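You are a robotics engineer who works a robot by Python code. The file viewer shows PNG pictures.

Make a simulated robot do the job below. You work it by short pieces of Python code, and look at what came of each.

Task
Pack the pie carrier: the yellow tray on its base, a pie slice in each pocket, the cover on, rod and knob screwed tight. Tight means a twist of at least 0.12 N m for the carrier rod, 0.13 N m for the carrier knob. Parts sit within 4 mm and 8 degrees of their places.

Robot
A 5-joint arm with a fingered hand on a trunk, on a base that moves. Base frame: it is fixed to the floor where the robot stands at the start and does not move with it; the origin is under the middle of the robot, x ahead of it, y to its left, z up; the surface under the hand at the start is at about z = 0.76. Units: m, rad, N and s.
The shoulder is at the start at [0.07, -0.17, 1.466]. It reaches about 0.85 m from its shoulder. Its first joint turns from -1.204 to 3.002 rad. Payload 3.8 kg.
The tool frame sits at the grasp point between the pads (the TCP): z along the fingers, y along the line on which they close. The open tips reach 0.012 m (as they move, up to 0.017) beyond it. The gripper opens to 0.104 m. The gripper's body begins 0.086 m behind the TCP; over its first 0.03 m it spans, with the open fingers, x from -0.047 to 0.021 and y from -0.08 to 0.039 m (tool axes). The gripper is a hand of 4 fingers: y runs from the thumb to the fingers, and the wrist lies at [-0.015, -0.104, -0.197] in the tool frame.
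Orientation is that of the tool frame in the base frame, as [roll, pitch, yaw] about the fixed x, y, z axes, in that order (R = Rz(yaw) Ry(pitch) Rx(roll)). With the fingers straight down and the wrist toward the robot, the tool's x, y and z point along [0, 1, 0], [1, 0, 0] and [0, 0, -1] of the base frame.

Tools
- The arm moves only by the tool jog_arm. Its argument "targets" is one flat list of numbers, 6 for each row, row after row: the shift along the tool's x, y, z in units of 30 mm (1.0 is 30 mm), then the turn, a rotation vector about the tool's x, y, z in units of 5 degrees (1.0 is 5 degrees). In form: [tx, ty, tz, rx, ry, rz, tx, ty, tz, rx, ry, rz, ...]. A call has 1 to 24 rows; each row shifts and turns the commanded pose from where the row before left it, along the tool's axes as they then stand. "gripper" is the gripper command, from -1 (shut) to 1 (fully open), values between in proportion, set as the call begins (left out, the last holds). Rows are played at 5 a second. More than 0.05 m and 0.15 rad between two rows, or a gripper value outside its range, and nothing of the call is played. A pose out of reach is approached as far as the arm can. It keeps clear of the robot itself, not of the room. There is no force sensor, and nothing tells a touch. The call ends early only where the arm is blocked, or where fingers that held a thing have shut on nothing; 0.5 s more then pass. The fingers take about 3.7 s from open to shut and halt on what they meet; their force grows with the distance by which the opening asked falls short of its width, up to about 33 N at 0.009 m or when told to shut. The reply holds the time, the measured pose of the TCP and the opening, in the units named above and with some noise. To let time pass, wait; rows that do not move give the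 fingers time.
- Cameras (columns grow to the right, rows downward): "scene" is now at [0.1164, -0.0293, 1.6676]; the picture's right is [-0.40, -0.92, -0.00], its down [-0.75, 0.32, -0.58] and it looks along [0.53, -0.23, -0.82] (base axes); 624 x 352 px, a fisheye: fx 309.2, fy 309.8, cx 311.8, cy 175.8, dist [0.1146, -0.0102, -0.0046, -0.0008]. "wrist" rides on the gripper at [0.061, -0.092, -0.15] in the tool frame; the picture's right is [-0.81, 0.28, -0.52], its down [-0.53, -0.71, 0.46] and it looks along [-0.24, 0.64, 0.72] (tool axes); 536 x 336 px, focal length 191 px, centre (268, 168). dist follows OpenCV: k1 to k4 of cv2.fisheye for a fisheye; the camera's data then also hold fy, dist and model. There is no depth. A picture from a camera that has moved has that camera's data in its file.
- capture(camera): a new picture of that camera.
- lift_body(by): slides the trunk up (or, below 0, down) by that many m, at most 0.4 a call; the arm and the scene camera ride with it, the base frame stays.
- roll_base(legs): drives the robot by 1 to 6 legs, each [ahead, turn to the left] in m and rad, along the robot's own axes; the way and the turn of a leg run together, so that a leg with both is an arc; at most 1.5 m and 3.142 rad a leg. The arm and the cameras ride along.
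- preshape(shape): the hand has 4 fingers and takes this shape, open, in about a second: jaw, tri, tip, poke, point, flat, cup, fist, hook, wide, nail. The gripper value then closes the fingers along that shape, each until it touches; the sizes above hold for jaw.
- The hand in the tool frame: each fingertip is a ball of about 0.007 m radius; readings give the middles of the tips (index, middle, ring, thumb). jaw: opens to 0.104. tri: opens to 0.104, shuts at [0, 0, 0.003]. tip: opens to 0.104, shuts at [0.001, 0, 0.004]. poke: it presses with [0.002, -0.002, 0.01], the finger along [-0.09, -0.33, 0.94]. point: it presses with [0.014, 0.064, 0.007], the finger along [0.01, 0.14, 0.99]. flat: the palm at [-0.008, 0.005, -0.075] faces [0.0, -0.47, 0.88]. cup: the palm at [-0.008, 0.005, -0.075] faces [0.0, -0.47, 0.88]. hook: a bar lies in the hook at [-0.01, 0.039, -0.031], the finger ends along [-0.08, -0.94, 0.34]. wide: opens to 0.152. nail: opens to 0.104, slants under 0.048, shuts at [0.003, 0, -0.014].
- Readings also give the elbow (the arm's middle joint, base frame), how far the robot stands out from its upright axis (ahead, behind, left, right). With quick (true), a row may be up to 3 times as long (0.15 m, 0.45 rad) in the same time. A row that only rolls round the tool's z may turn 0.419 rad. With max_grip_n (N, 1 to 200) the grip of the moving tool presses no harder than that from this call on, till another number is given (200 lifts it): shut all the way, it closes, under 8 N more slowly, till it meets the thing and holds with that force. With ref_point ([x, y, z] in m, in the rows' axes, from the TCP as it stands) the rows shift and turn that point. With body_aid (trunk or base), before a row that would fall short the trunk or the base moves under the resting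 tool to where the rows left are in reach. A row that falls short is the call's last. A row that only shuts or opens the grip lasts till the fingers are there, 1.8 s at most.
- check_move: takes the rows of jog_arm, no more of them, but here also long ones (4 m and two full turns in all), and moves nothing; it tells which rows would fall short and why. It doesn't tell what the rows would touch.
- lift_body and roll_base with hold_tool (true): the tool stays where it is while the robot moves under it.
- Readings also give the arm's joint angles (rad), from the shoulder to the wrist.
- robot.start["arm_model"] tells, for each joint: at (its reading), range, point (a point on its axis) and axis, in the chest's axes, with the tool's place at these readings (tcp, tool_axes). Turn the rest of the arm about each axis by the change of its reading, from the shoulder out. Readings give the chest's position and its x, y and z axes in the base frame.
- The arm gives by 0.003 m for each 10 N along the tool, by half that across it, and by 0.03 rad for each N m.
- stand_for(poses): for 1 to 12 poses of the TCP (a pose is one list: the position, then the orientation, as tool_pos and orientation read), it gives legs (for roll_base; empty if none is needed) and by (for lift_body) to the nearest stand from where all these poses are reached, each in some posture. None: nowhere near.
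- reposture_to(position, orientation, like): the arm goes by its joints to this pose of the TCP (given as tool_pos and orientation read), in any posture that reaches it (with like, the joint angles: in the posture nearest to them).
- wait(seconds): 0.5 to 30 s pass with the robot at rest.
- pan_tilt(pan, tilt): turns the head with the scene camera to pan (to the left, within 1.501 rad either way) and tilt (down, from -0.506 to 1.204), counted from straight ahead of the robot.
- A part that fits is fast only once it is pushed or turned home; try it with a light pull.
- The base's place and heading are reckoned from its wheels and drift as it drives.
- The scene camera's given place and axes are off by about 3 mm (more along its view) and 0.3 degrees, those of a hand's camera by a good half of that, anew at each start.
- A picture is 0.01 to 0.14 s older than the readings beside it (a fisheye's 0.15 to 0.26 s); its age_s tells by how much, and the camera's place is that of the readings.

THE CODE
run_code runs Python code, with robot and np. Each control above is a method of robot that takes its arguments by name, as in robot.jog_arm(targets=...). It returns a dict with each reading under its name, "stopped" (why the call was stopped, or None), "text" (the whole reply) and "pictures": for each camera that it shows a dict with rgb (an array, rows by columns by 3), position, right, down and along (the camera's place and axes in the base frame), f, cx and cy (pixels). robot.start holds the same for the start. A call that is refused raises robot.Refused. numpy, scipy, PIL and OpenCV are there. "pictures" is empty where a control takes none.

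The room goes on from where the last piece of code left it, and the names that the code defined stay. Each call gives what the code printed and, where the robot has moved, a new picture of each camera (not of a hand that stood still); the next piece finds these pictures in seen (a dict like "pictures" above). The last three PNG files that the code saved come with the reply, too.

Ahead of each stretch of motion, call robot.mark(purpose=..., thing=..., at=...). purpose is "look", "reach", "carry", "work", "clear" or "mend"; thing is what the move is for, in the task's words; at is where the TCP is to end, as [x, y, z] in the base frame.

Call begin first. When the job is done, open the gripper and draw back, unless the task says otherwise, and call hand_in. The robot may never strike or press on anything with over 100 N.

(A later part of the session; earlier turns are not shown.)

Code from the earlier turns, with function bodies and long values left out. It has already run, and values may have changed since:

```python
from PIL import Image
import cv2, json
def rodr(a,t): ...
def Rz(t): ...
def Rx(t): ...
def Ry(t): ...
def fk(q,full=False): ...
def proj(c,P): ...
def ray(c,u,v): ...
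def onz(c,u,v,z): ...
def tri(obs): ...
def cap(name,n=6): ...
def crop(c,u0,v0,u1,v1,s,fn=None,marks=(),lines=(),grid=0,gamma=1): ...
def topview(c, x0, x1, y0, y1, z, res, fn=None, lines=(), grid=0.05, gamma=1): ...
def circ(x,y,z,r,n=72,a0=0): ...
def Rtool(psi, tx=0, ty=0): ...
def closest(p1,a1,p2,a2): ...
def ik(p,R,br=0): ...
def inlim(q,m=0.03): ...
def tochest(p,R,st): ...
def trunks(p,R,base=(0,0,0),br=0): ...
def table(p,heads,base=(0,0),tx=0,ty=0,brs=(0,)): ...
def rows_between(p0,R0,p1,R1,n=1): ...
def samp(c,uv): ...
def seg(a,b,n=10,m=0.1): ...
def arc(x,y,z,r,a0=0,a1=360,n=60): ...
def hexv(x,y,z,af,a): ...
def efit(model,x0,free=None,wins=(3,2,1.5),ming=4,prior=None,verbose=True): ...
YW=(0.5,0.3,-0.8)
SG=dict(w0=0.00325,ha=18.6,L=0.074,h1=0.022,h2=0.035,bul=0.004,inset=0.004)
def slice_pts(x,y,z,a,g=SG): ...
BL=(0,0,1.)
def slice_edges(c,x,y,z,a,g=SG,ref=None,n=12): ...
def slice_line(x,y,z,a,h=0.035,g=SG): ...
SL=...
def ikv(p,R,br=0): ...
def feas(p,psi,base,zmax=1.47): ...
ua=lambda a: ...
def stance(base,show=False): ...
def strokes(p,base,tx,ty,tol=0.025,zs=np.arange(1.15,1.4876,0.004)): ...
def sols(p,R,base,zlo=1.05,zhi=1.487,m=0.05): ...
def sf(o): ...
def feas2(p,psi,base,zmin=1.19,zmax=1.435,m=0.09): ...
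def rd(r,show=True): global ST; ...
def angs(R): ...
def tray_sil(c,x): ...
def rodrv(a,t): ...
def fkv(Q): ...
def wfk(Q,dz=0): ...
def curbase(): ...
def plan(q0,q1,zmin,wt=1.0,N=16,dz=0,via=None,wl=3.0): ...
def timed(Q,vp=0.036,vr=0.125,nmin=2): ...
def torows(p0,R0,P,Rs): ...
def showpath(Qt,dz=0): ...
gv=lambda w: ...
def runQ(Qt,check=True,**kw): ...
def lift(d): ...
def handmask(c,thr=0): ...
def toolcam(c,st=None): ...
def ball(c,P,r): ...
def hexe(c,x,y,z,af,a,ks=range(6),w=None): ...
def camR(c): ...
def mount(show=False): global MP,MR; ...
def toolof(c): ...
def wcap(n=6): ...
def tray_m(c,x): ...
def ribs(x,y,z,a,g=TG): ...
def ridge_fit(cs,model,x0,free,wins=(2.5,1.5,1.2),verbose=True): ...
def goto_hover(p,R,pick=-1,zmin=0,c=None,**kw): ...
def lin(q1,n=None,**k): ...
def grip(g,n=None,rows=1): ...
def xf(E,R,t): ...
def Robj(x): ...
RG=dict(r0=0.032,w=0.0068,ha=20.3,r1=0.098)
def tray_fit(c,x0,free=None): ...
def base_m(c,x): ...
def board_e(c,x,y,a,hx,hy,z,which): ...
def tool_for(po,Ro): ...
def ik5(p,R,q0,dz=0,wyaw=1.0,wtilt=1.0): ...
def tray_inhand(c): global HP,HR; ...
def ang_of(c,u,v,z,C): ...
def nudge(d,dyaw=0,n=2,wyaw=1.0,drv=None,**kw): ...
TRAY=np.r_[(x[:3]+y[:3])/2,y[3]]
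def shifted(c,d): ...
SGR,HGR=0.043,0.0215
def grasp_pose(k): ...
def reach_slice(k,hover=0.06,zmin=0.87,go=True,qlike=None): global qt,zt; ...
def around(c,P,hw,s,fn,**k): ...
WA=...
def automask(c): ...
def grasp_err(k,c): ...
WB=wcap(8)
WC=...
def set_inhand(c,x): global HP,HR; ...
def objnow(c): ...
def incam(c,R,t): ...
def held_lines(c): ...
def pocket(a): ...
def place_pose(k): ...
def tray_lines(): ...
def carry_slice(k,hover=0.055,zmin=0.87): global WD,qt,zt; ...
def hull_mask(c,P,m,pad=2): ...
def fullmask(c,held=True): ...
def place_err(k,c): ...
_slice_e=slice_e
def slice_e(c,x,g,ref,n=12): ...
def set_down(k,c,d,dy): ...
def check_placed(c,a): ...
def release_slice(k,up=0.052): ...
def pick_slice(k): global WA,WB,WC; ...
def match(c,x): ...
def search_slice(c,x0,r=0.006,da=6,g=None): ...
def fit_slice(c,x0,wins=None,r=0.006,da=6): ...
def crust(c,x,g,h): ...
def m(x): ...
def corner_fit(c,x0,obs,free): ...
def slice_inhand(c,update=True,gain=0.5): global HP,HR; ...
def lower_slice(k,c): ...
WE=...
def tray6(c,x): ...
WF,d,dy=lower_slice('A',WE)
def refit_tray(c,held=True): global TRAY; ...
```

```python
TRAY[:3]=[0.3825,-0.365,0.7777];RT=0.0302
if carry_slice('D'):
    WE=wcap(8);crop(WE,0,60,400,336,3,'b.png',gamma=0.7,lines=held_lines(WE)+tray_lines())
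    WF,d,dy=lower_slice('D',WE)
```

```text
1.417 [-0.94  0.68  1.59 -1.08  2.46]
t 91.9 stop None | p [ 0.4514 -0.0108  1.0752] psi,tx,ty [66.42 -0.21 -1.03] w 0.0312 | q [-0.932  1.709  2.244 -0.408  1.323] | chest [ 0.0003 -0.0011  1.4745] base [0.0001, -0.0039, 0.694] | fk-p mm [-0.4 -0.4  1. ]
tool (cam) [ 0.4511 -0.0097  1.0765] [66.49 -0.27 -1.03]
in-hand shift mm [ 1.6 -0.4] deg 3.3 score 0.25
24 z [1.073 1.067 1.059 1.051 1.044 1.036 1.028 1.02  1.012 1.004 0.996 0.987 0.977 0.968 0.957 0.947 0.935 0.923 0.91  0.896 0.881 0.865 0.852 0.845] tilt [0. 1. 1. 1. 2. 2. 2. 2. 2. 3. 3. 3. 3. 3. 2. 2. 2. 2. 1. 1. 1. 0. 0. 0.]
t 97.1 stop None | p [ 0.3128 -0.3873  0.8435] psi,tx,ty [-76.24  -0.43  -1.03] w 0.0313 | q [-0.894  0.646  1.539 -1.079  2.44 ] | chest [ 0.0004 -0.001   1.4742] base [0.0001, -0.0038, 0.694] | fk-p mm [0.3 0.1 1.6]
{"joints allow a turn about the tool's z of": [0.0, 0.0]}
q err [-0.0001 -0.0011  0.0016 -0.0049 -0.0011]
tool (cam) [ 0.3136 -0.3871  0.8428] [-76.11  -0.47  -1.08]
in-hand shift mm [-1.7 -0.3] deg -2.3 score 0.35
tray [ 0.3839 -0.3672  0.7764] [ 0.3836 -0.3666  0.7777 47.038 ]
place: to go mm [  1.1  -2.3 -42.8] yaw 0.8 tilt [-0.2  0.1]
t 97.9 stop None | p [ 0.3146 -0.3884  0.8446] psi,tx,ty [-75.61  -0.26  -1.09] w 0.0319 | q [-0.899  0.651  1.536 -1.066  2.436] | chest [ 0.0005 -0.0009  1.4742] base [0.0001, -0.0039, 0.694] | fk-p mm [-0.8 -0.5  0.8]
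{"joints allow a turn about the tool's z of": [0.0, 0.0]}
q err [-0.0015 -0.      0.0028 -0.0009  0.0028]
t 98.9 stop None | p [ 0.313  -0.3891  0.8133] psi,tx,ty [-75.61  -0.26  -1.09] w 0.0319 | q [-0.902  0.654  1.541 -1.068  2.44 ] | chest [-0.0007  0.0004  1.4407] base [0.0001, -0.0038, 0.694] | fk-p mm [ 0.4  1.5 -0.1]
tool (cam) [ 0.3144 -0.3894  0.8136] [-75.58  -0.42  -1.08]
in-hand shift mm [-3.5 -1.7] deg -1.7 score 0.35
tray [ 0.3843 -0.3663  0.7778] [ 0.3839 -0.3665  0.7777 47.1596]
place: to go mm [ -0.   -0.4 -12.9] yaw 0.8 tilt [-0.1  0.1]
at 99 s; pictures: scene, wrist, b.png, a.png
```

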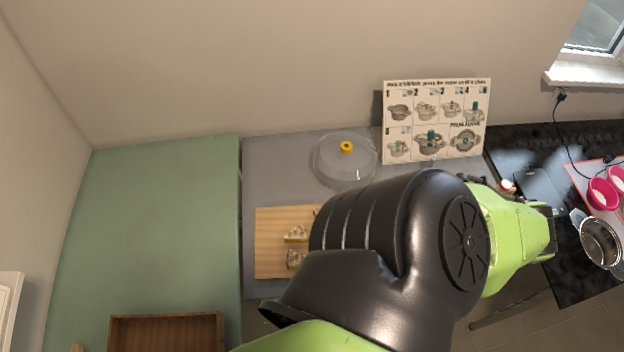

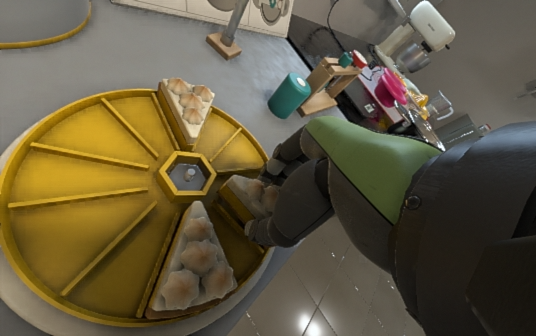

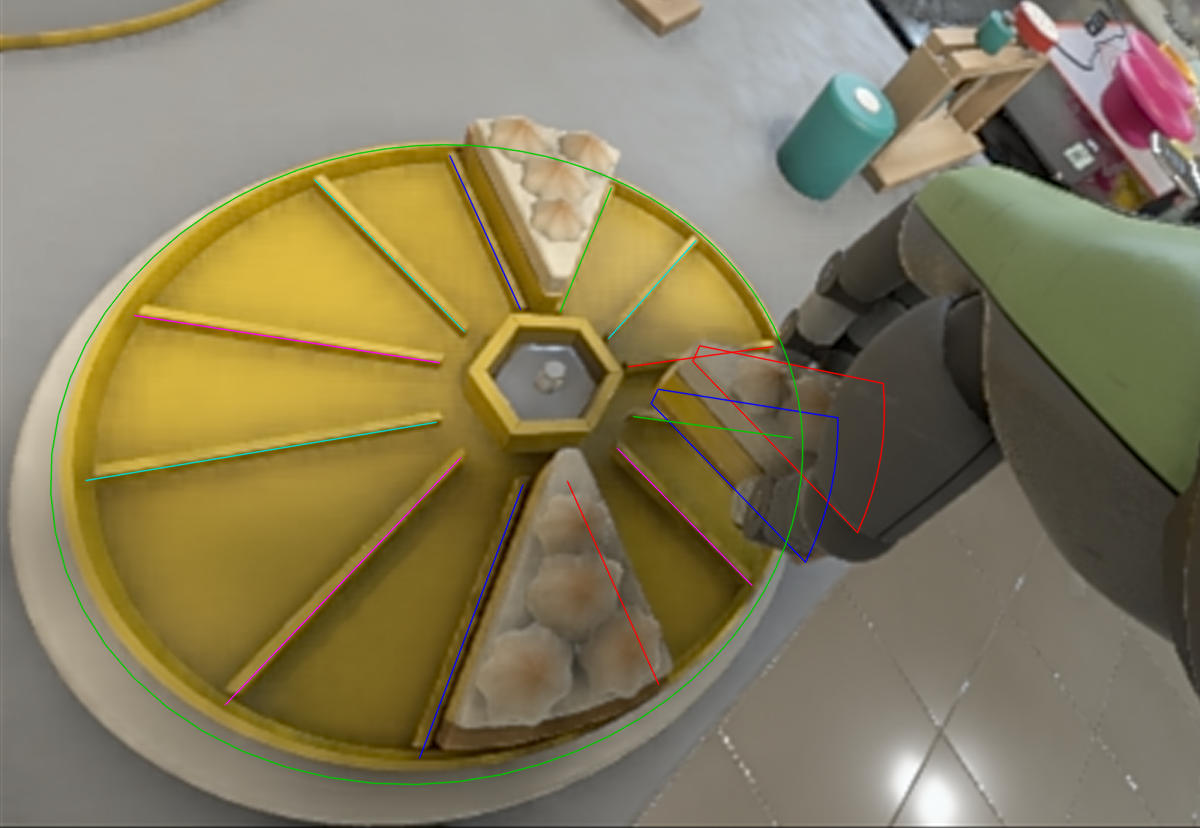

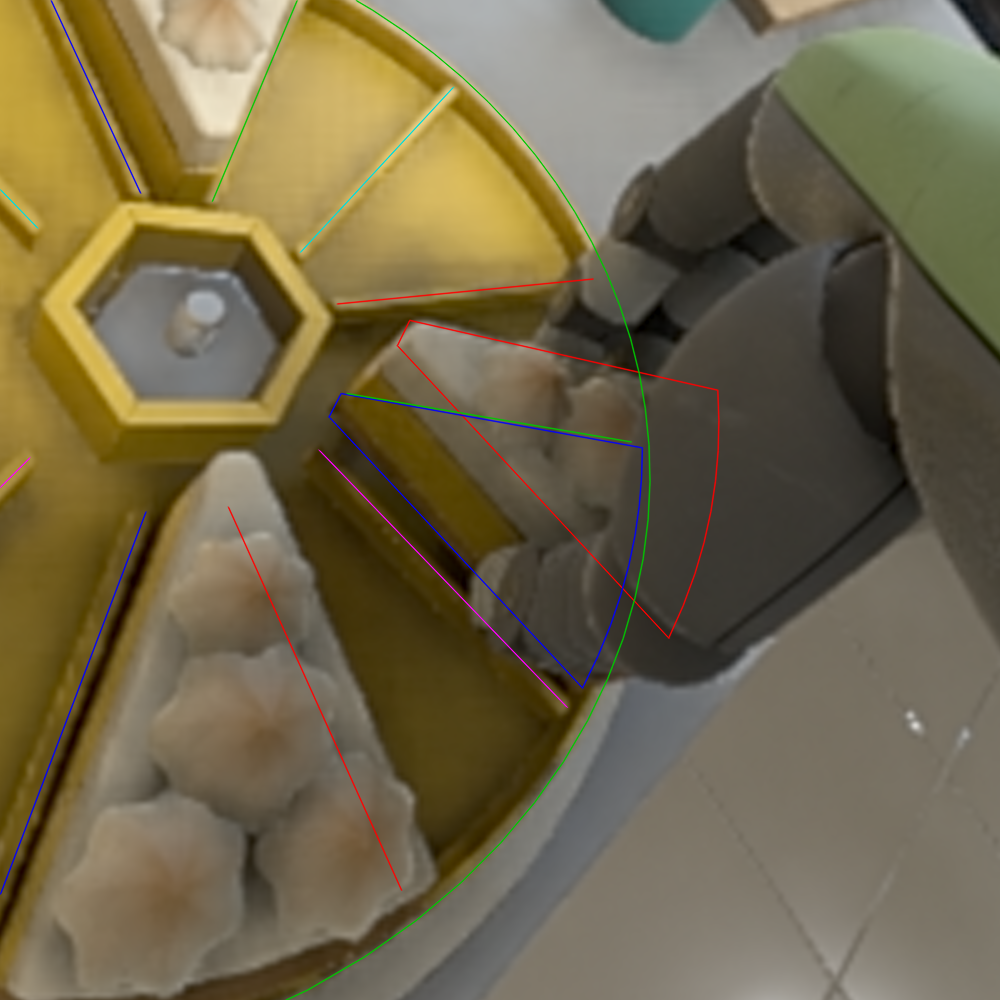

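```python
import inspect
def search_slice(c,x0,r=0.006,da=6,g=None):
    g=g or SG;z=np.zeros(4);co=incam(c,Rz(np.radians(x0[3])),np.array(x0[:3]));E=slice_e(co,z,g,z,20)
    P=np.vstack([e[1][0] for e in E]);T=np.vstack([e[1][1] for e in E]);N=np.cross([0,0,1.],T);N*=np.sign((N*([SGR,0,0]-P)*[1,1,0]).sum(1))[:,None]
    w=np.concatenate([np.full(len(e[1][0]),1.5 if len(e[1][0])==10 else 1.0) for e in E])
    uv=proj(co,P);v=(uv[:,0]>3)&(uv[:,0]<532)&(uv[:,1]>3)&(uv[:,1]<332);v&=~c['mask'][np.clip(np.round(uv[:,1]).astype(int),0,335),np.clip(np.round(uv[:,0]).astype(int),0,535)];P,N,w=P[v],N[v],w[v]
    im=c['rgb'].astype(np.float32);F=im[...,2]-0.4*im[...,0];sc=max(10,np.median(samp(co,proj(co,P+N*0.002))[:,2]))*0.5
    ds=np.arange(-r,r+1e-9,0.0005);D=np.stack([*np.meshgrid(ds,ds),np.zeros((len(ds),)*2)],-1).reshape(-1,1,3);best=(-1e9,)
    for a in np.arange(-da,da+.1,1.):
        Ra=Rz(np.radians(a));t=np.array([SGR,0,0])-Ra@[SGR,0,0];Pa=P@Ra.T+t;Na=N@Ra.T*0.001
        f=lambda Q:(lambda u:cv2.remap(F,u[...,0],u[...,1],cv2.INTER_LINEAR))(proj(co,Q).astype(np.float32))
        s=(np.tanh((f(Pa+Na+D)-f(Pa-Na+D))/sc)*w).sum(1)/w.sum();i=s.argmax()
        if s[i]>best[0]:best=(s[i],t+D[i,0],a)
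    return np.r_[np.array(x0[:3])+Rz(np.radians(x0[3]))@best[1],x0[3]+best[2]],best[0]
xs=[slice_inhand(c,False) for c in(WC,WD,WE,WF)]
Image.fromarray(np.hstack([crop(c,210,165,290,245,6,gamma=g,lines=held_lines(c)) for c,g in((WD,0.7),(WE,0.5),(WF,0.5))])).save('a.png')
```

```text
in-hand shift mm [ 0.  -1.1] deg -3.4 score 0.61
in-hand shift mm [ 1.9 -0.5] deg -2.5 score 0.49
in-hand shift mm [-0.3  0.2] deg -1.3 score 0.76
in-hand shift mm [ 0.  -0.3] deg -1.6 score 0.86
at 99 s; pictures: a.png
```

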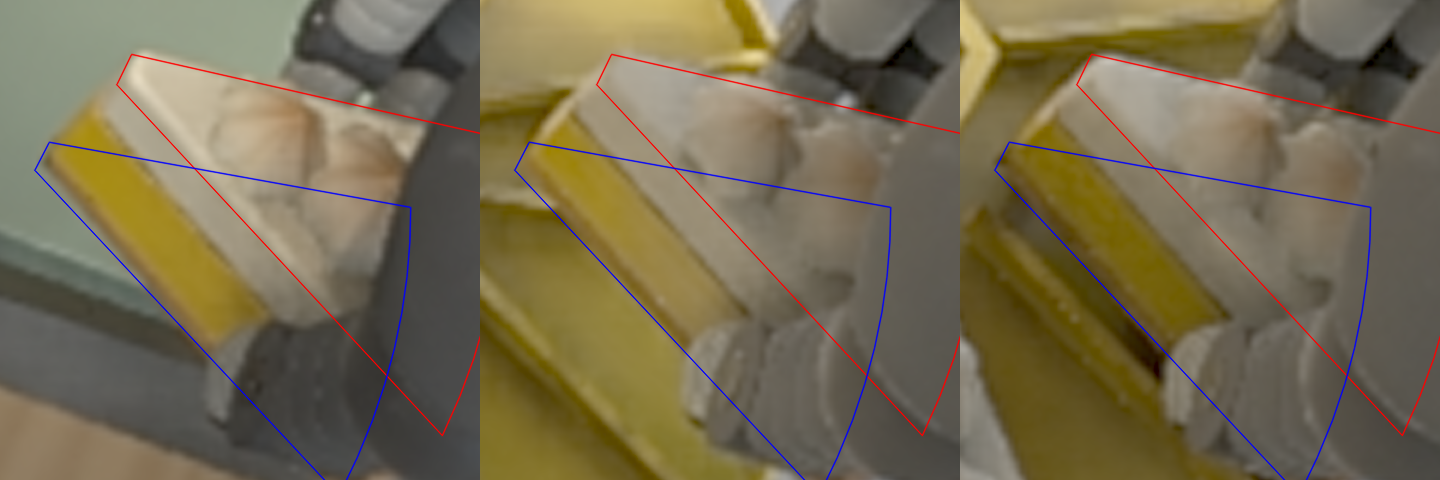

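```python
slice_inhand(WF,gain=1);d,dy=place_err('D',WF)
WD1,WD2=WE,WF
WG=set_down('D',WF,d,dy)
```

```text
in-hand shift mm [ 0.  -0.3] deg -1.6 score 0.86
place: to go mm [  0.1  -0.7 -12.9] yaw 2.4 tilt [-0.1  0.1]
t 99.7 stop None | p [ 0.3133 -0.3895  0.8137] psi,tx,ty [-73.22   0.32  -1.95] w 0.0319 | q [-0.913  0.661  1.543 -1.045  2.409] | chest [-0.0004  0.0002  1.4408] base [0.0001, -0.0038, 0.694] | fk-p mm [-0.3  1.4 -0.2]
{"joints allow a turn about the tool's z of": [0.0, 0.0]}
q err [-0.0013  0.      0.003  -0.0028 -0.0048]
t 100.5 stop None | p [ 0.3149 -0.3886  0.8013] psi,tx,ty [-73.74   0.26  -1.72] w 0.0317 | q [-0.911  0.661  1.543 -1.049  2.414] | chest [0.     0.0005 1.4297] base [0.0001, -0.0038, 0.694] | fk-p mm [-0.5  0.5  1.7]
tool (cam) [ 0.314  -0.3901  0.802 ] [-73.56   0.16  -1.72]
in-hand shift mm [0.4 0.2] deg -0.2 score 0.79
place: to go mm [ 0.8 -0.1 -1.4] yaw 0.4 tilt [0.2 0.9]
at 101 s; pictures: scene, wrist, a.png
```

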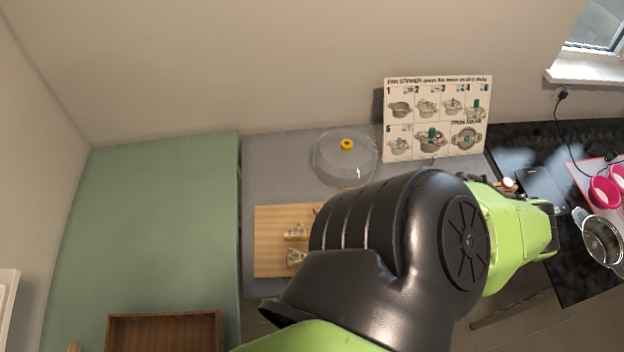

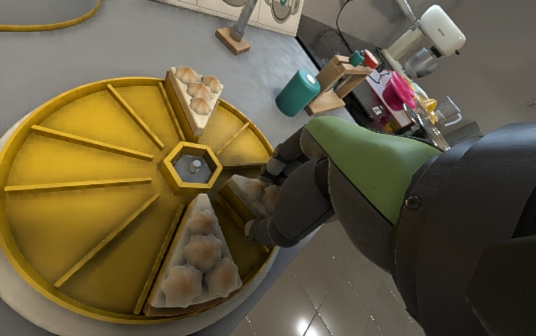

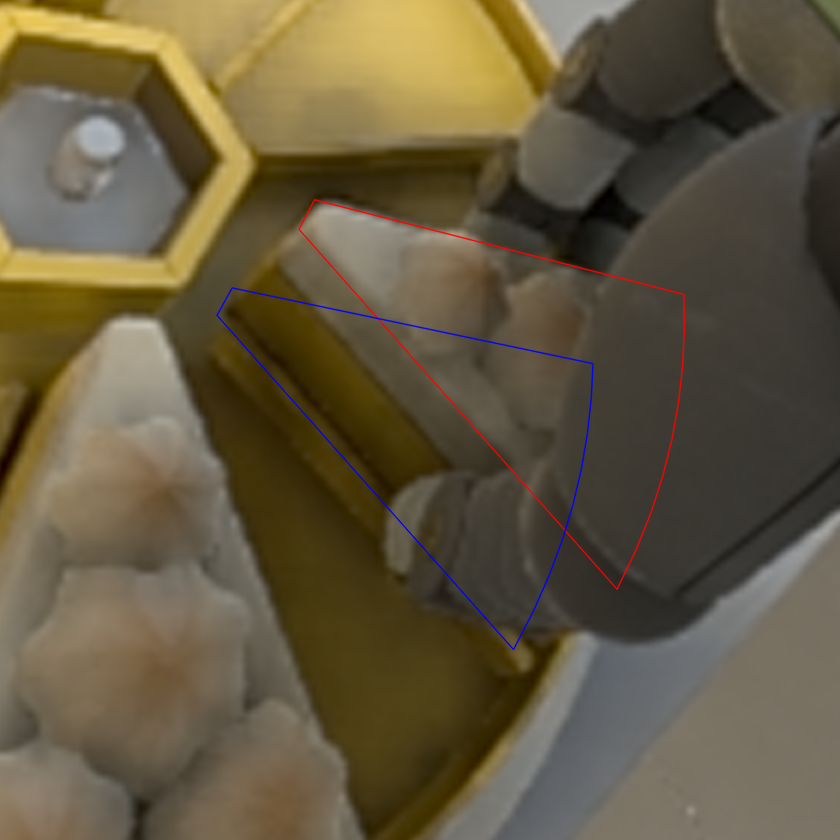

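```python
WH=release_slice('D');WD3=WH
if reach_slice('C'): ok=pick_slice('C')
```

```text
t 101.9 stop None | p [ 0.3143 -0.3895  0.8014] psi,tx,ty [-73.74   0.38  -1.72] w 0.0572 | q [-0.909  0.66   1.539 -1.047  2.412] | chest [0.0002 0.     1.4279] base [0.0001, -0.0038, 0.694] | fk-p mm [ 0.2  0.8 -1.2]
{"joints allow a turn about the tool's z of": [0.0, 0.0]}
tips [[0.0088, 0.0348, 0.0037], [-0.0083, 0.0343, 0.0038], [-0.0245, -0.007, -0.0564], [-0.0003, -0.0367, 0.0031]]
t 103.2 stop None | p [ 0.3157 -0.3891  0.8517] psi,tx,ty [-73.74   0.38  -1.72] w 0.0573 | q [-0.909  0.66   1.541 -1.047  2.412] | chest [ 0.0005 -0.0005  1.4792] base [0.0001, -0.0038, 0.694] | fk-p mm [-0.7  0.8 -0.2]
tool (cam) [ 0.3158 -0.3899  0.8521] [-73.52   0.11  -1.66]
tray [ 0.3846 -0.3673  0.7773] [ 0.3844 -0.3672  0.7777 47.1358]
search [   0.3559   -0.3769    0.7805 -163.8642] score 0.57
fit [   0.3556   -0.3768    0.7805 -163.4217] n 44 med|r| 0.20
pocket -163 slice off: out,side mm [0.3 0.2] deg -0.6
1.406 [-0.06  0.5   1.24 -1.65  2.45]
10 z [0.859 0.873 0.883 0.885 0.883 0.88  0.876 0.872 0.869 0.866] lean [2. 3. 5. 6. 7. 7. 8. 8. 7. 6.]
t 105.7 stop None | p [ 0.5133 -0.2011  0.8697] psi,tx,ty [-103.73   -1.46    5.9 ] w 0.0601 | q [-0.065  0.499  1.25  -1.66   2.447] | chest [ 0.0002 -0.0005  1.4792] base [0.0001, -0.0038, 0.694] | fk-p mm [-0.6 -0.1 -1.4]
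{"joints allow a turn about the tool's z of": [0.0, 0.0]}
q err [-0.004   0.0018  0.0111 -0.0061 -0.0015]
tool (cam) [ 0.5128 -0.2021  0.8696] [-103.69   -1.51    6.04]
search [  0.4745  -0.1946   0.773  -13.8964] score 0.43
fit [  0.4742  -0.1955   0.773  -12.1692] n 28 med|r| 0.10
match 0.67
slice not where expected
at 106 s; pictures: scene, wrist, a.png, b.png
```

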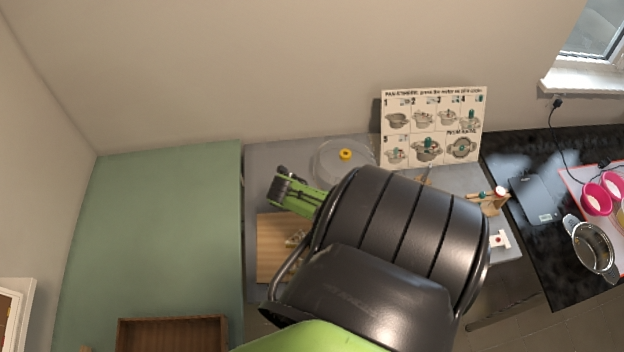

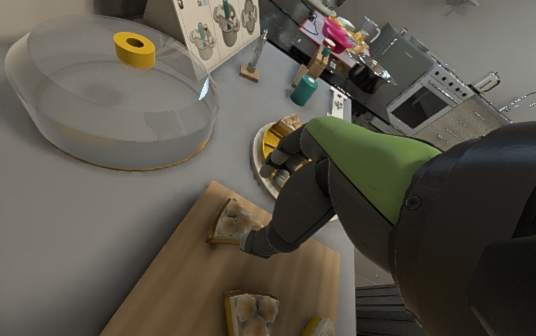

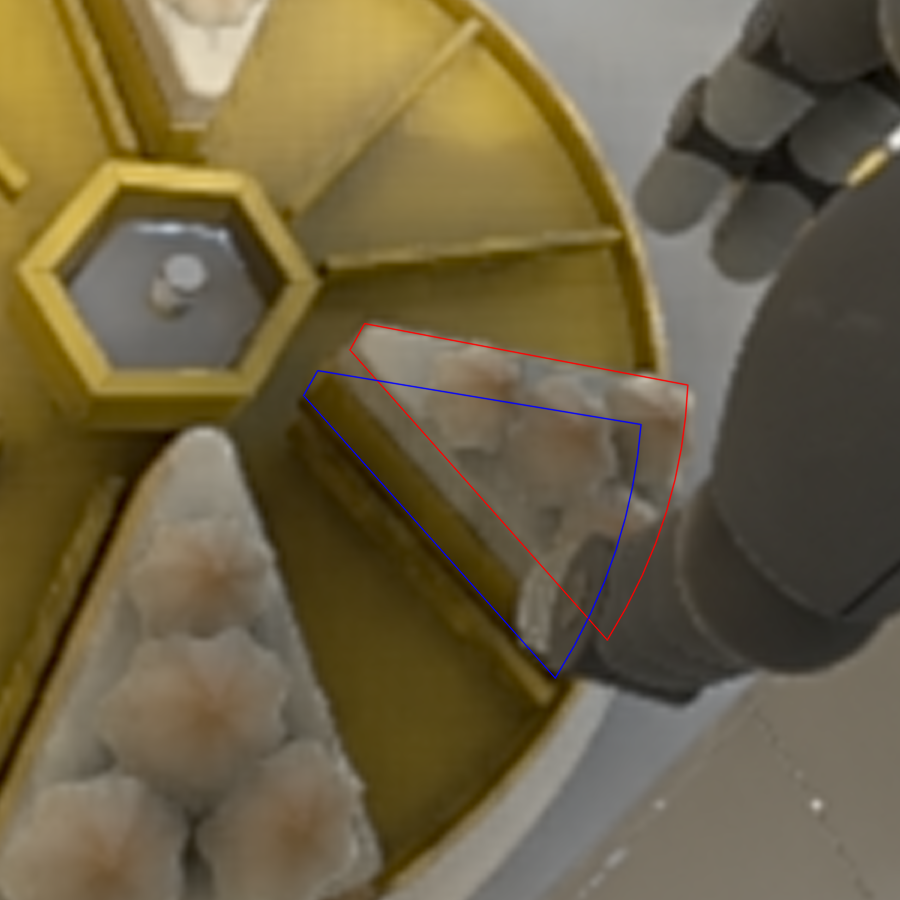

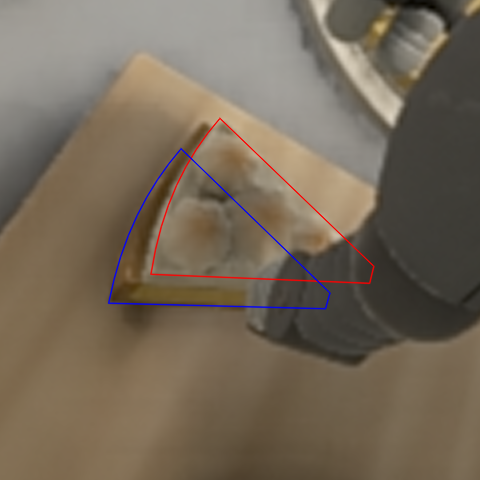

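```python
WCOV=WA
def pick_slice(k):
    global WA,WB,WC
    WA=wcap(8);old=SL[k].copy();x=fit_slice(WA,SL[k])
    show=lambda c,x:around(c,grasp_pose(k)[0],60,4,None,gamma=0.7,lines=[slice_line(*x,h) for h in(SG['h2'],0)])
    ims=[show(WA,x)];save=lambda:Image.fromarray(np.hstack(ims)).save('b.png')
    ok=match(WA,x);print('match',ok)
    if np.linalg.norm(x[:2]-old[:2])>0.008 or abs(x[3]-old[3])>6 or ok<0.55: save();print('slice not where expected');return False
    SL[k]=x;d,dy=grasp_err(k,WA)
    if np.linalg.norm(d[:2])>0.0025 or abs(dy)>3: nudge(np.r_[d[:2],0],dy,wyaw=0.5)
    lift(d[2])
    WB=wcap(8);x=fit_slice(WB,SL[k]);ims.append(show(WB,x));SL[k]=x;d,dy=grasp_err(k,WB);ok=match(WB,x);print('match',ok)
    if np.linalg.norm(d)>0.0045 or ok<0.55: save();print('off at the grasp');return False
    grip(-1,8);WC=wcap(8);x=fit_slice(WC,SL[k]);ims.append(show(WC,x));save();set_inhand(WC,x);return True
ok=pick_slice('C');WCOV2=WC
```

```text
tool (cam) [ 0.5128 -0.2021  0.8696] [-103.69   -1.51    6.04]
search [  0.4745  -0.1946   0.773  -13.8964] score 0.43
fit [  0.4742  -0.1955   0.773  -12.1303] n 27 med|r| 0.14
match 0.64
to go mm [  3.5  -2.4 -76.1] yaw 1.6
t 106.5 stop None | p [ 0.5155 -0.2032  0.8684] psi,tx,ty [-102.53   -1.46    5.9 ] w 0.0601 | q [-0.068  0.504  1.248 -1.644  2.428] | chest [ 0.0005 -0.0003  1.4792] base [0.0001, -0.0038, 0.694] | fk-p mm [-0.2  0.4 -0.7]
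{"joints allow a turn about the tool's z of": [0.0, 0.0]}
q err [ 0.0002 -0.002  -0.0004 -0.0014  0.002 ]
t 107.7 stop None | p [ 0.5152 -0.2036  0.7926] psi,tx,ty [-102.41   -1.46    5.9 ] w 0.0601 | q [-0.07   0.506  1.253 -1.648  2.429] | chest [0.0011 0.0001 1.4027] base [0.0001, -0.0038, 0.694] | fk-p mm [ 0.7  0.6 -0.3]
tool (cam) [ 0.5157 -0.2044  0.7918] [-102.38   -1.5     5.91]
search [  0.4743  -0.195    0.773  -12.1303] score 0.69
fit [  0.4743  -0.1947   0.773  -12.4243] n 21 med|r| 0.11
to go mm [0.7 0.4 1.7] yaw -0.0
match 1.0
t 109.8 stop None | p [ 0.5157 -0.2032  0.7929] psi,tx,ty [-102.41   -1.46    5.96] w 0.0337 | q [-0.07   0.504  1.25  -1.644  2.429] | chest [0.0004 0.0001 1.4029] base [0.0001, -0.0038, 0.694] | fk-p mm [-0.8  0.5 -1.4]
{"joints allow a turn about the tool's z of": [0.0, 0.0]}
tips [[0.009, 0.0267, 0.0035], [-0.0086, 0.0188, 0.0038], [-0.0254, -0.0062, -0.0604], [0.0002, -0.0284, 0.0037]]
tool (cam) [ 0.5159 -0.2048  0.7924] [-102.41   -1.45    6.05]
search [  0.4751  -0.1959   0.773  -14.4243] score 0.75
fit [  0.4754  -0.1953   0.773  -14.6128] n 17 med|r| 0.12
at 110 s; pictures: scene, wrist, b.png
```

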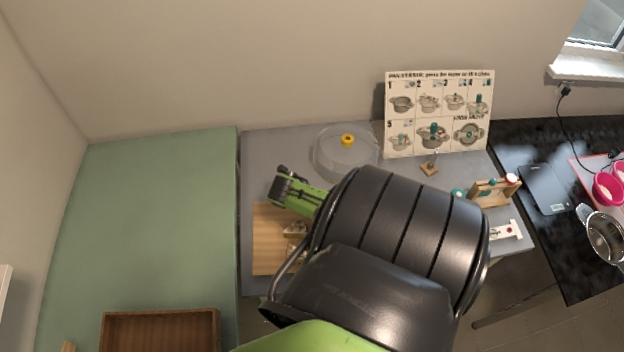

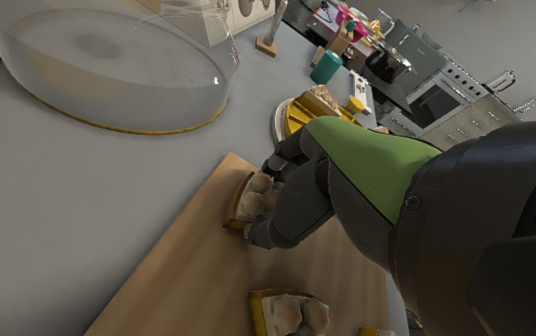

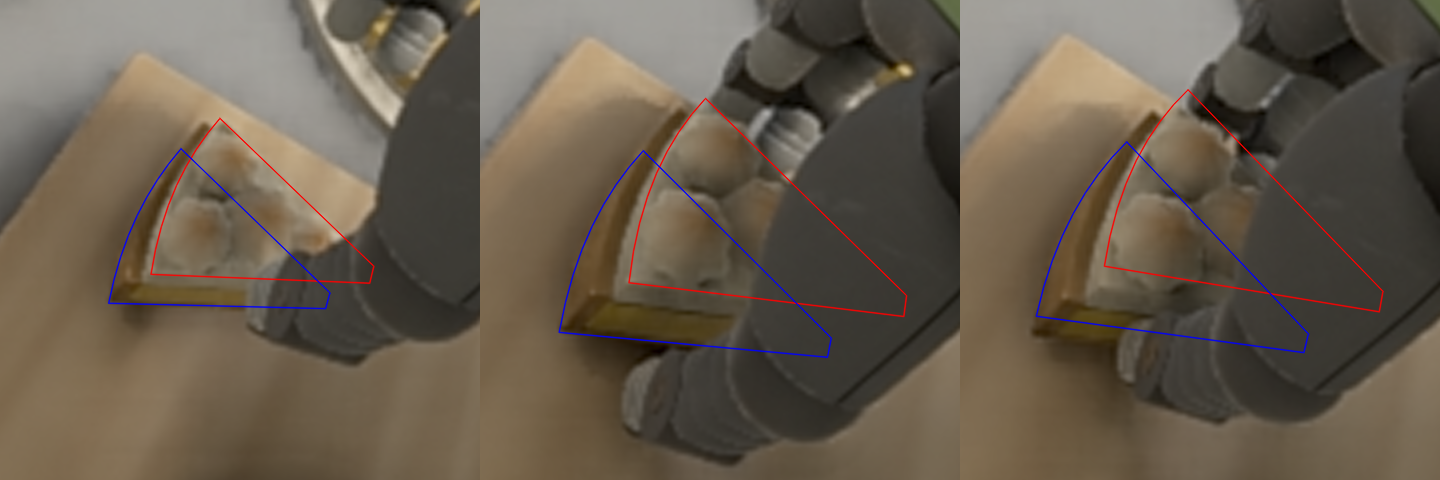

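```python
def automask(c):
    m=np.zeros(c['rgb'].shape[:2],np.uint8)
    cv2.fillPoly(m,[np.array([(270,150),(285,128),(320,112),(536,115),(536,336),(400,336),(385,270),(335,218),(296,254),(270,256),(268,225),(273,195),(280,175)],np.int32)],1)
    T=proj(c,c['tp']+c['tips']@c['tR'].T);I=lambda a:(int(round(a[0])),int(round(a[1])))
    cv2.line(m,I(T[0]-[1,1]),(283,143),1,15);cv2.line(m,I(T[1]-[1,1]),(295,160),1,15);cv2.line(m,I(T[3]+[1,0]),(285,238),1,25)
    return m>0
def slice_e(c,x,g,ref,n=12):
    E=[e for e in _slice_e(c,x,g,ref,n) if len(e)==3 and e[2]==BL]
    f,Ra,o=slice_pts(*x[:4],g);fr,Rr,_=slice_pts(*ref[:4],SG);v=c['position']-fr(0.06,0,0.02)
    if Rr[:,0]@v>0:   # crust toward the camera: more points on the near side's last bit
        sg=1 if Rr[:,1]@v>0 else -1;Lc=g['L']-g['inset']
        if (Rr@[-0.35,sg*0.94,0])@v>0.02: E.append((c,seg(f(Lc-0.011,sg,g['h1']),f(Lc-0.002,sg,g['h1']),8,0),BL))
    return E
x=fit_slice(WC,SL['C'])
crop(WC,210,155,295,245,9,'a.png',gamma=0.6,grid=5,lines=[slice_line(*x,h) for h in(SG['h2'],0,0.0229)])
```

```text
search [  0.4757  -0.1956   0.773  -10.4243] score 0.77
fit [  0.4758  -0.1937   0.773  -11.864 ] n 24 med|r| 0.14
at 110 s; pictures: a.png
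```

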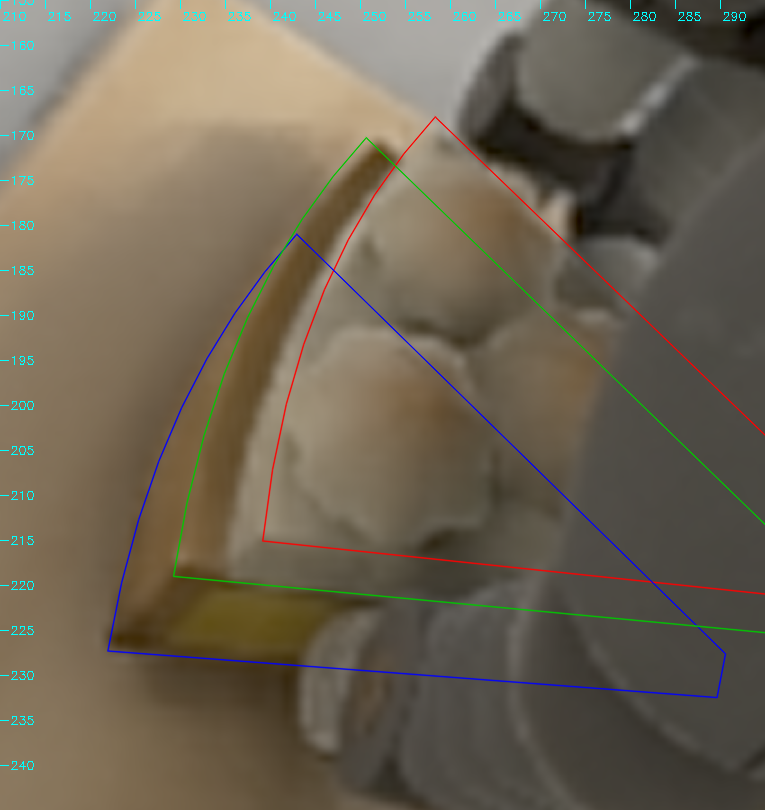

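```python
set_inhand(WC,x)
if carry_slice('C'):
    WE=wcap(8);WC1=WE;crop(WE,0,0,400,336,3,'b.png',gamma=0.7,lines=held_lines(WE)+tray_lines())
    WF,d,dy=lower_slice('C',WE);WC2=WF
```

```text
1.437 [-0.58  0.68  1.33 -1.05  2.31]
t 111.3 stop None | p [ 0.5158 -0.2054  0.8747] psi,tx,ty [-102.41   -1.46    5.9 ] w 0.0333 | q [-0.068  0.504  1.244 -1.641  2.428] | chest [ 0.001  -0.0005  1.487 ] base [0.0001, -0.0038, 0.694] | fk-p mm [-0.4  1.6 -0.2]
tool (cam) [ 0.5158 -0.205   0.8743] [-102.36   -1.47    5.89]
in-hand shift mm [-0.3  0.2] deg 0.3 score 0.80
9 z [0.874 0.874 0.875 0.877 0.881 0.882 0.872 0.857 0.85 ] tilt [0. 0. 0. 0. 1. 2. 2. 1. 0.]
t 113.7 stop None | p [ 0.4557 -0.3502  0.8481] psi,tx,ty [-73.66  -1.4    6.48] w 0.0332 | q [-0.576  0.682  1.33  -1.038  2.314] | chest [ 0.0006 -0.0006  1.487 ] base [0.0001, -0.0038, 0.694] | fk-p mm [-1.2  0.9  0.8]
{"joints allow a turn about the tool's z of": [0.0, 0.0]}
q err [ 0.0006  0.0002 -0.0065  0.0113  0.0047]
tool (cam) [ 0.4542 -0.3504  0.8496] [-73.54  -1.34   6.48]
in-hand shift mm [-0.2  0.2] deg 0.0 score 0.79
tray [ 0.3822 -0.3679  0.7776] [ 0.3827 -0.3678  0.7777 46.9094]
place: to go mm [ -2.2   0.8 -49.5] yaw -0.3 tilt [ 0.2 -0.4]
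t 114.5 stop None | p [ 0.451  -0.3467  0.8499] psi,tx,ty [-73.69  -1.23   6.3 ] w 0.0329 | q [-0.581  0.681  1.34  -1.045  2.316] | chest [ 0.0007 -0.0006  1.487 ] base [0.0001, -0.0038, 0.694] | fk-p mm [ 1.5 -1.4 -0.5]
{"joints allow a turn about the tool's z of": [0.0, 0.0]}
q err [-0.0015  0.001   0.0035 -0.0007 -0.0032]
t 115.7 stop None | p [ 0.4527 -0.35    0.8129] psi,tx,ty [-73.65  -1.34   6.53] w 0.0329 | q [-0.583  0.682  1.34  -1.044  2.318] | chest [0.0001 0.0005 1.4494] base [0.0001, -0.0038, 0.694] | fk-p mm [-1.   2.  -0.7]
tool (cam) [ 0.4524 -0.3499  0.8129] [-73.59  -1.36   6.4 ]
in-hand shift mm [0.2 0.3] deg 0.1 score 0.80
tray [ 0.3825 -0.3677  0.7781] [ 0.3826 -0.3682  0.7777 46.7963]
place: to go mm [ -0.3  -0.1 -12.6] yaw -0.4 tilt [ 0.2 -0.3]
at 116 s; pictures: scene, wrist, b.png, a.png
```

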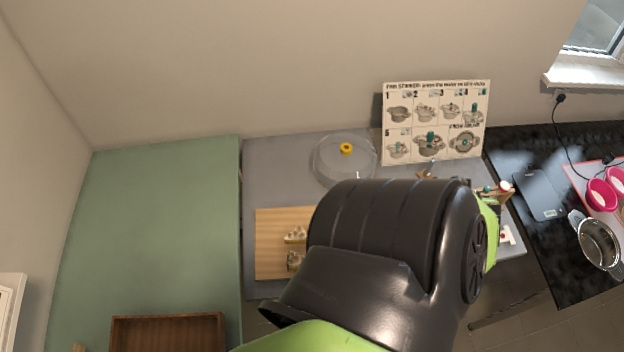

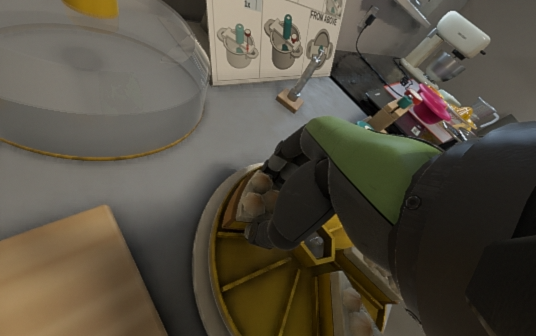

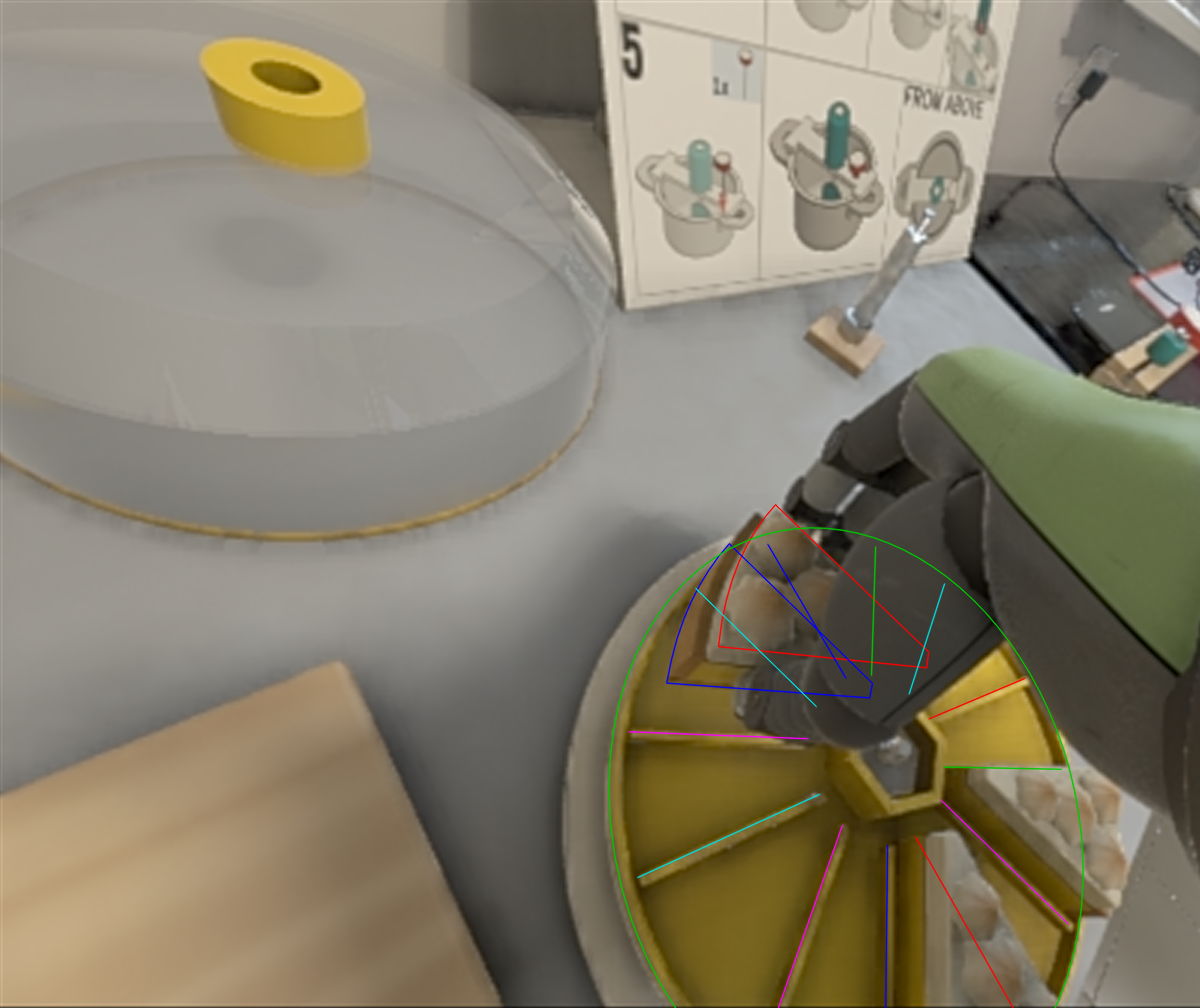

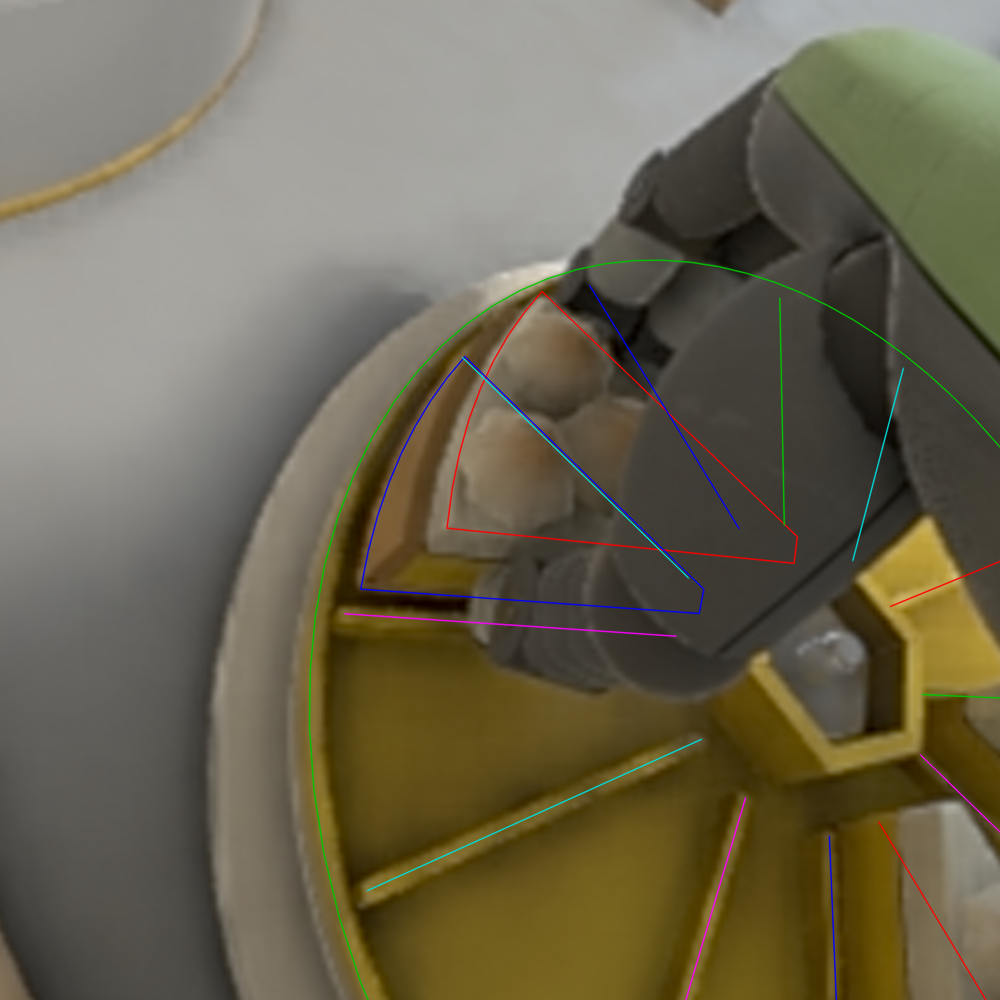

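```python
WG=set_down('C',WF,d,dy);Image.open('a.png').save('b.png')
x=slice_inhand(WG,False)
if np.abs(x[:2]).max()<0.002 and abs(x[3])<3:
    WH=release_slice('C');WC3=WH
LEAN=[(tx,ty) for tx in np.arange(-12,12.1,1.5) for ty in np.arange(-32,32.1,2)]
RL=np.array([Rtool(0,a,b) for a,b in LEAN]);LC=np.array([(a/10)**2+(b/25)**2 for a,b in LEAN]);LEAN=[(float(a),float(b)) for a,b in LEAN]
b0=curbase()
for k,s,a in[('E',-90,77),('B',90,-103)]:
  for h1,h2 in((39.7,39.7),(39.7,15),(15,15),(39.7,20)):
      b1=(0,0,np.radians(h1));b2=(0,0,np.radians(h2))
      pp=[*(SL[k][:2]+0.043*ua(SL[k][3])),0.794];pq=[*(TRAY[:2]+0.073*ua(a)),0.802];ok=feas2(pp,SL[k][3]+s,b1,1.13,1.44,0.05)&feas2(pq,a+s,b2,1.15,1.44,0.06)
      if ok.any():
            i=np.where(ok,LC,99).argmin();print(k,h1,h2,LEAN[i],sf(sols(pp,Rtool(SL[k][3]+s,*LEAN[i]),b1)),'=>',sf(sols(pq,Rtool(a+s,*LEAN[i]),b2)))
```

```text
t 116.5 stop None | p [ 0.4525 -0.3479  0.8022] psi,tx,ty [-73.66  -1.46   6.36] w 0.0334 | q [-0.583  0.684  1.346 -1.051  2.318] | chest [-0.0001 -0.0004  1.4357] base [0.0001, -0.0038, 0.694] | fk-p mm [ 0.4 -0.3 -2. ]
tool (cam) [ 0.4533 -0.3492  0.8012] [-73.65  -1.57   6.37]
in-hand shift mm [0.4 0.2] deg 0.2 score 0.87
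place: to go mm [-1.1 -0.6 -1. ] yaw -0.3 tilt [-0.  -0.3]
in-hand shift mm [0.4 0.2] deg 0.2 score 0.87
t 117.9 stop None | p [ 0.4526 -0.3483  0.7994] psi,tx,ty [-73.65  -1.34   6.36] w 0.0574 | q [-0.579  0.682  1.339 -1.045  2.316] | chest [-0.0003 -0.0008  1.437 ] base [0.0001, -0.0038, 0.694] | fk-p mm [0.2 0.1 0.4]
{"joints allow a turn about the tool's z of": [0.0, 0.0]}
tips [[0.0086, 0.0363, 0.004], [-0.0086, 0.0358, 0.004], [-0.0252, -0.0071, -0.0563], [0.0, -0.0372, 0.0028]]
t 119.1 stop None | p [ 0.4518 -0.3485  0.8482] psi,tx,ty [-73.75  -1.23   6.36] w 0.0575 | q [-0.581  0.682  1.34  -1.045  2.318] | chest [ 0.0007 -0.0009  1.4852] base [0.0001, -0.0039, 0.694] | fk-p mm [ 1.2 -0.1 -0.3]
tool (cam) [ 0.452  -0.3496  0.847 ] [-73.69  -1.38   6.33]
tray [ 0.3824 -0.3684  0.7768] [ 0.3832 -0.3668  0.7777 47.0815]
search [ 0.4125 -0.3598  0.7802 18.0815] score 0.71
fit [ 0.4123 -0.3598  0.7802 18.0258] n 38 med|r| 0.10
pocket 17 slice off: out,side mm [ 0.3 -0.5] deg 0.9
E 39.7 39.7 (10.5, 0.0) 1.292 [-0.51  0.53  2.19 -1.53  1.41] => 1.407 [-0.94  0.86  1.61 -0.53  1.66]
E 39.7 15 (6.0, 12.0) 1.227 [-0.71  0.79  2.43 -1.44  1.8 ] => 1.262 [-0.99  1.46  2.06 -0.59  2.  ]
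E 15 15 (4.5, 24.0) 1.210 [-0.35  0.17  2.36 -1.33  0.95] => 1.286 [-0.9   1.21  1.89 -0.28  1.87]
E 39.7 20 (6.0, 4.0) 1.230 [-0.58  0.66  2.41 -1.63  1.56] => 1.276 [-1.04  1.42  2.08 -0.75  1.95]
B 39.7 39.7 (6.0, 22.0) 1.280 [-0.89  1.16  1.97 -0.52  1.98] => 1.435 [-0.67  0.69  0.46  0.74  1.65]
B 39.7 15 (0.0, 0.0) 1.298 [-0.62  0.79  2.04 -1.05  1.29] => 1.370 [-0.78  0.97  1.54 -0.31  1.35]
B 15 15 (0.0, 0.0) 1.236 [-0.1   0.22  2.1  -1.38  0.36] => 1.370 [-0.78  0.97  1.54 -0.31  1.35]
B 39.7 20 (0.0, 2.0) 1.305 [-0.63  0.79  2.02 -0.99  1.32] | 1.212 [-1.07  1.66  2.29 -1.1   2.28] => 1.427 [-0.68  0.8   1.25 -0.11  1.25]
at 119 s; pictures: scene, wrist, b.png, a.png
```

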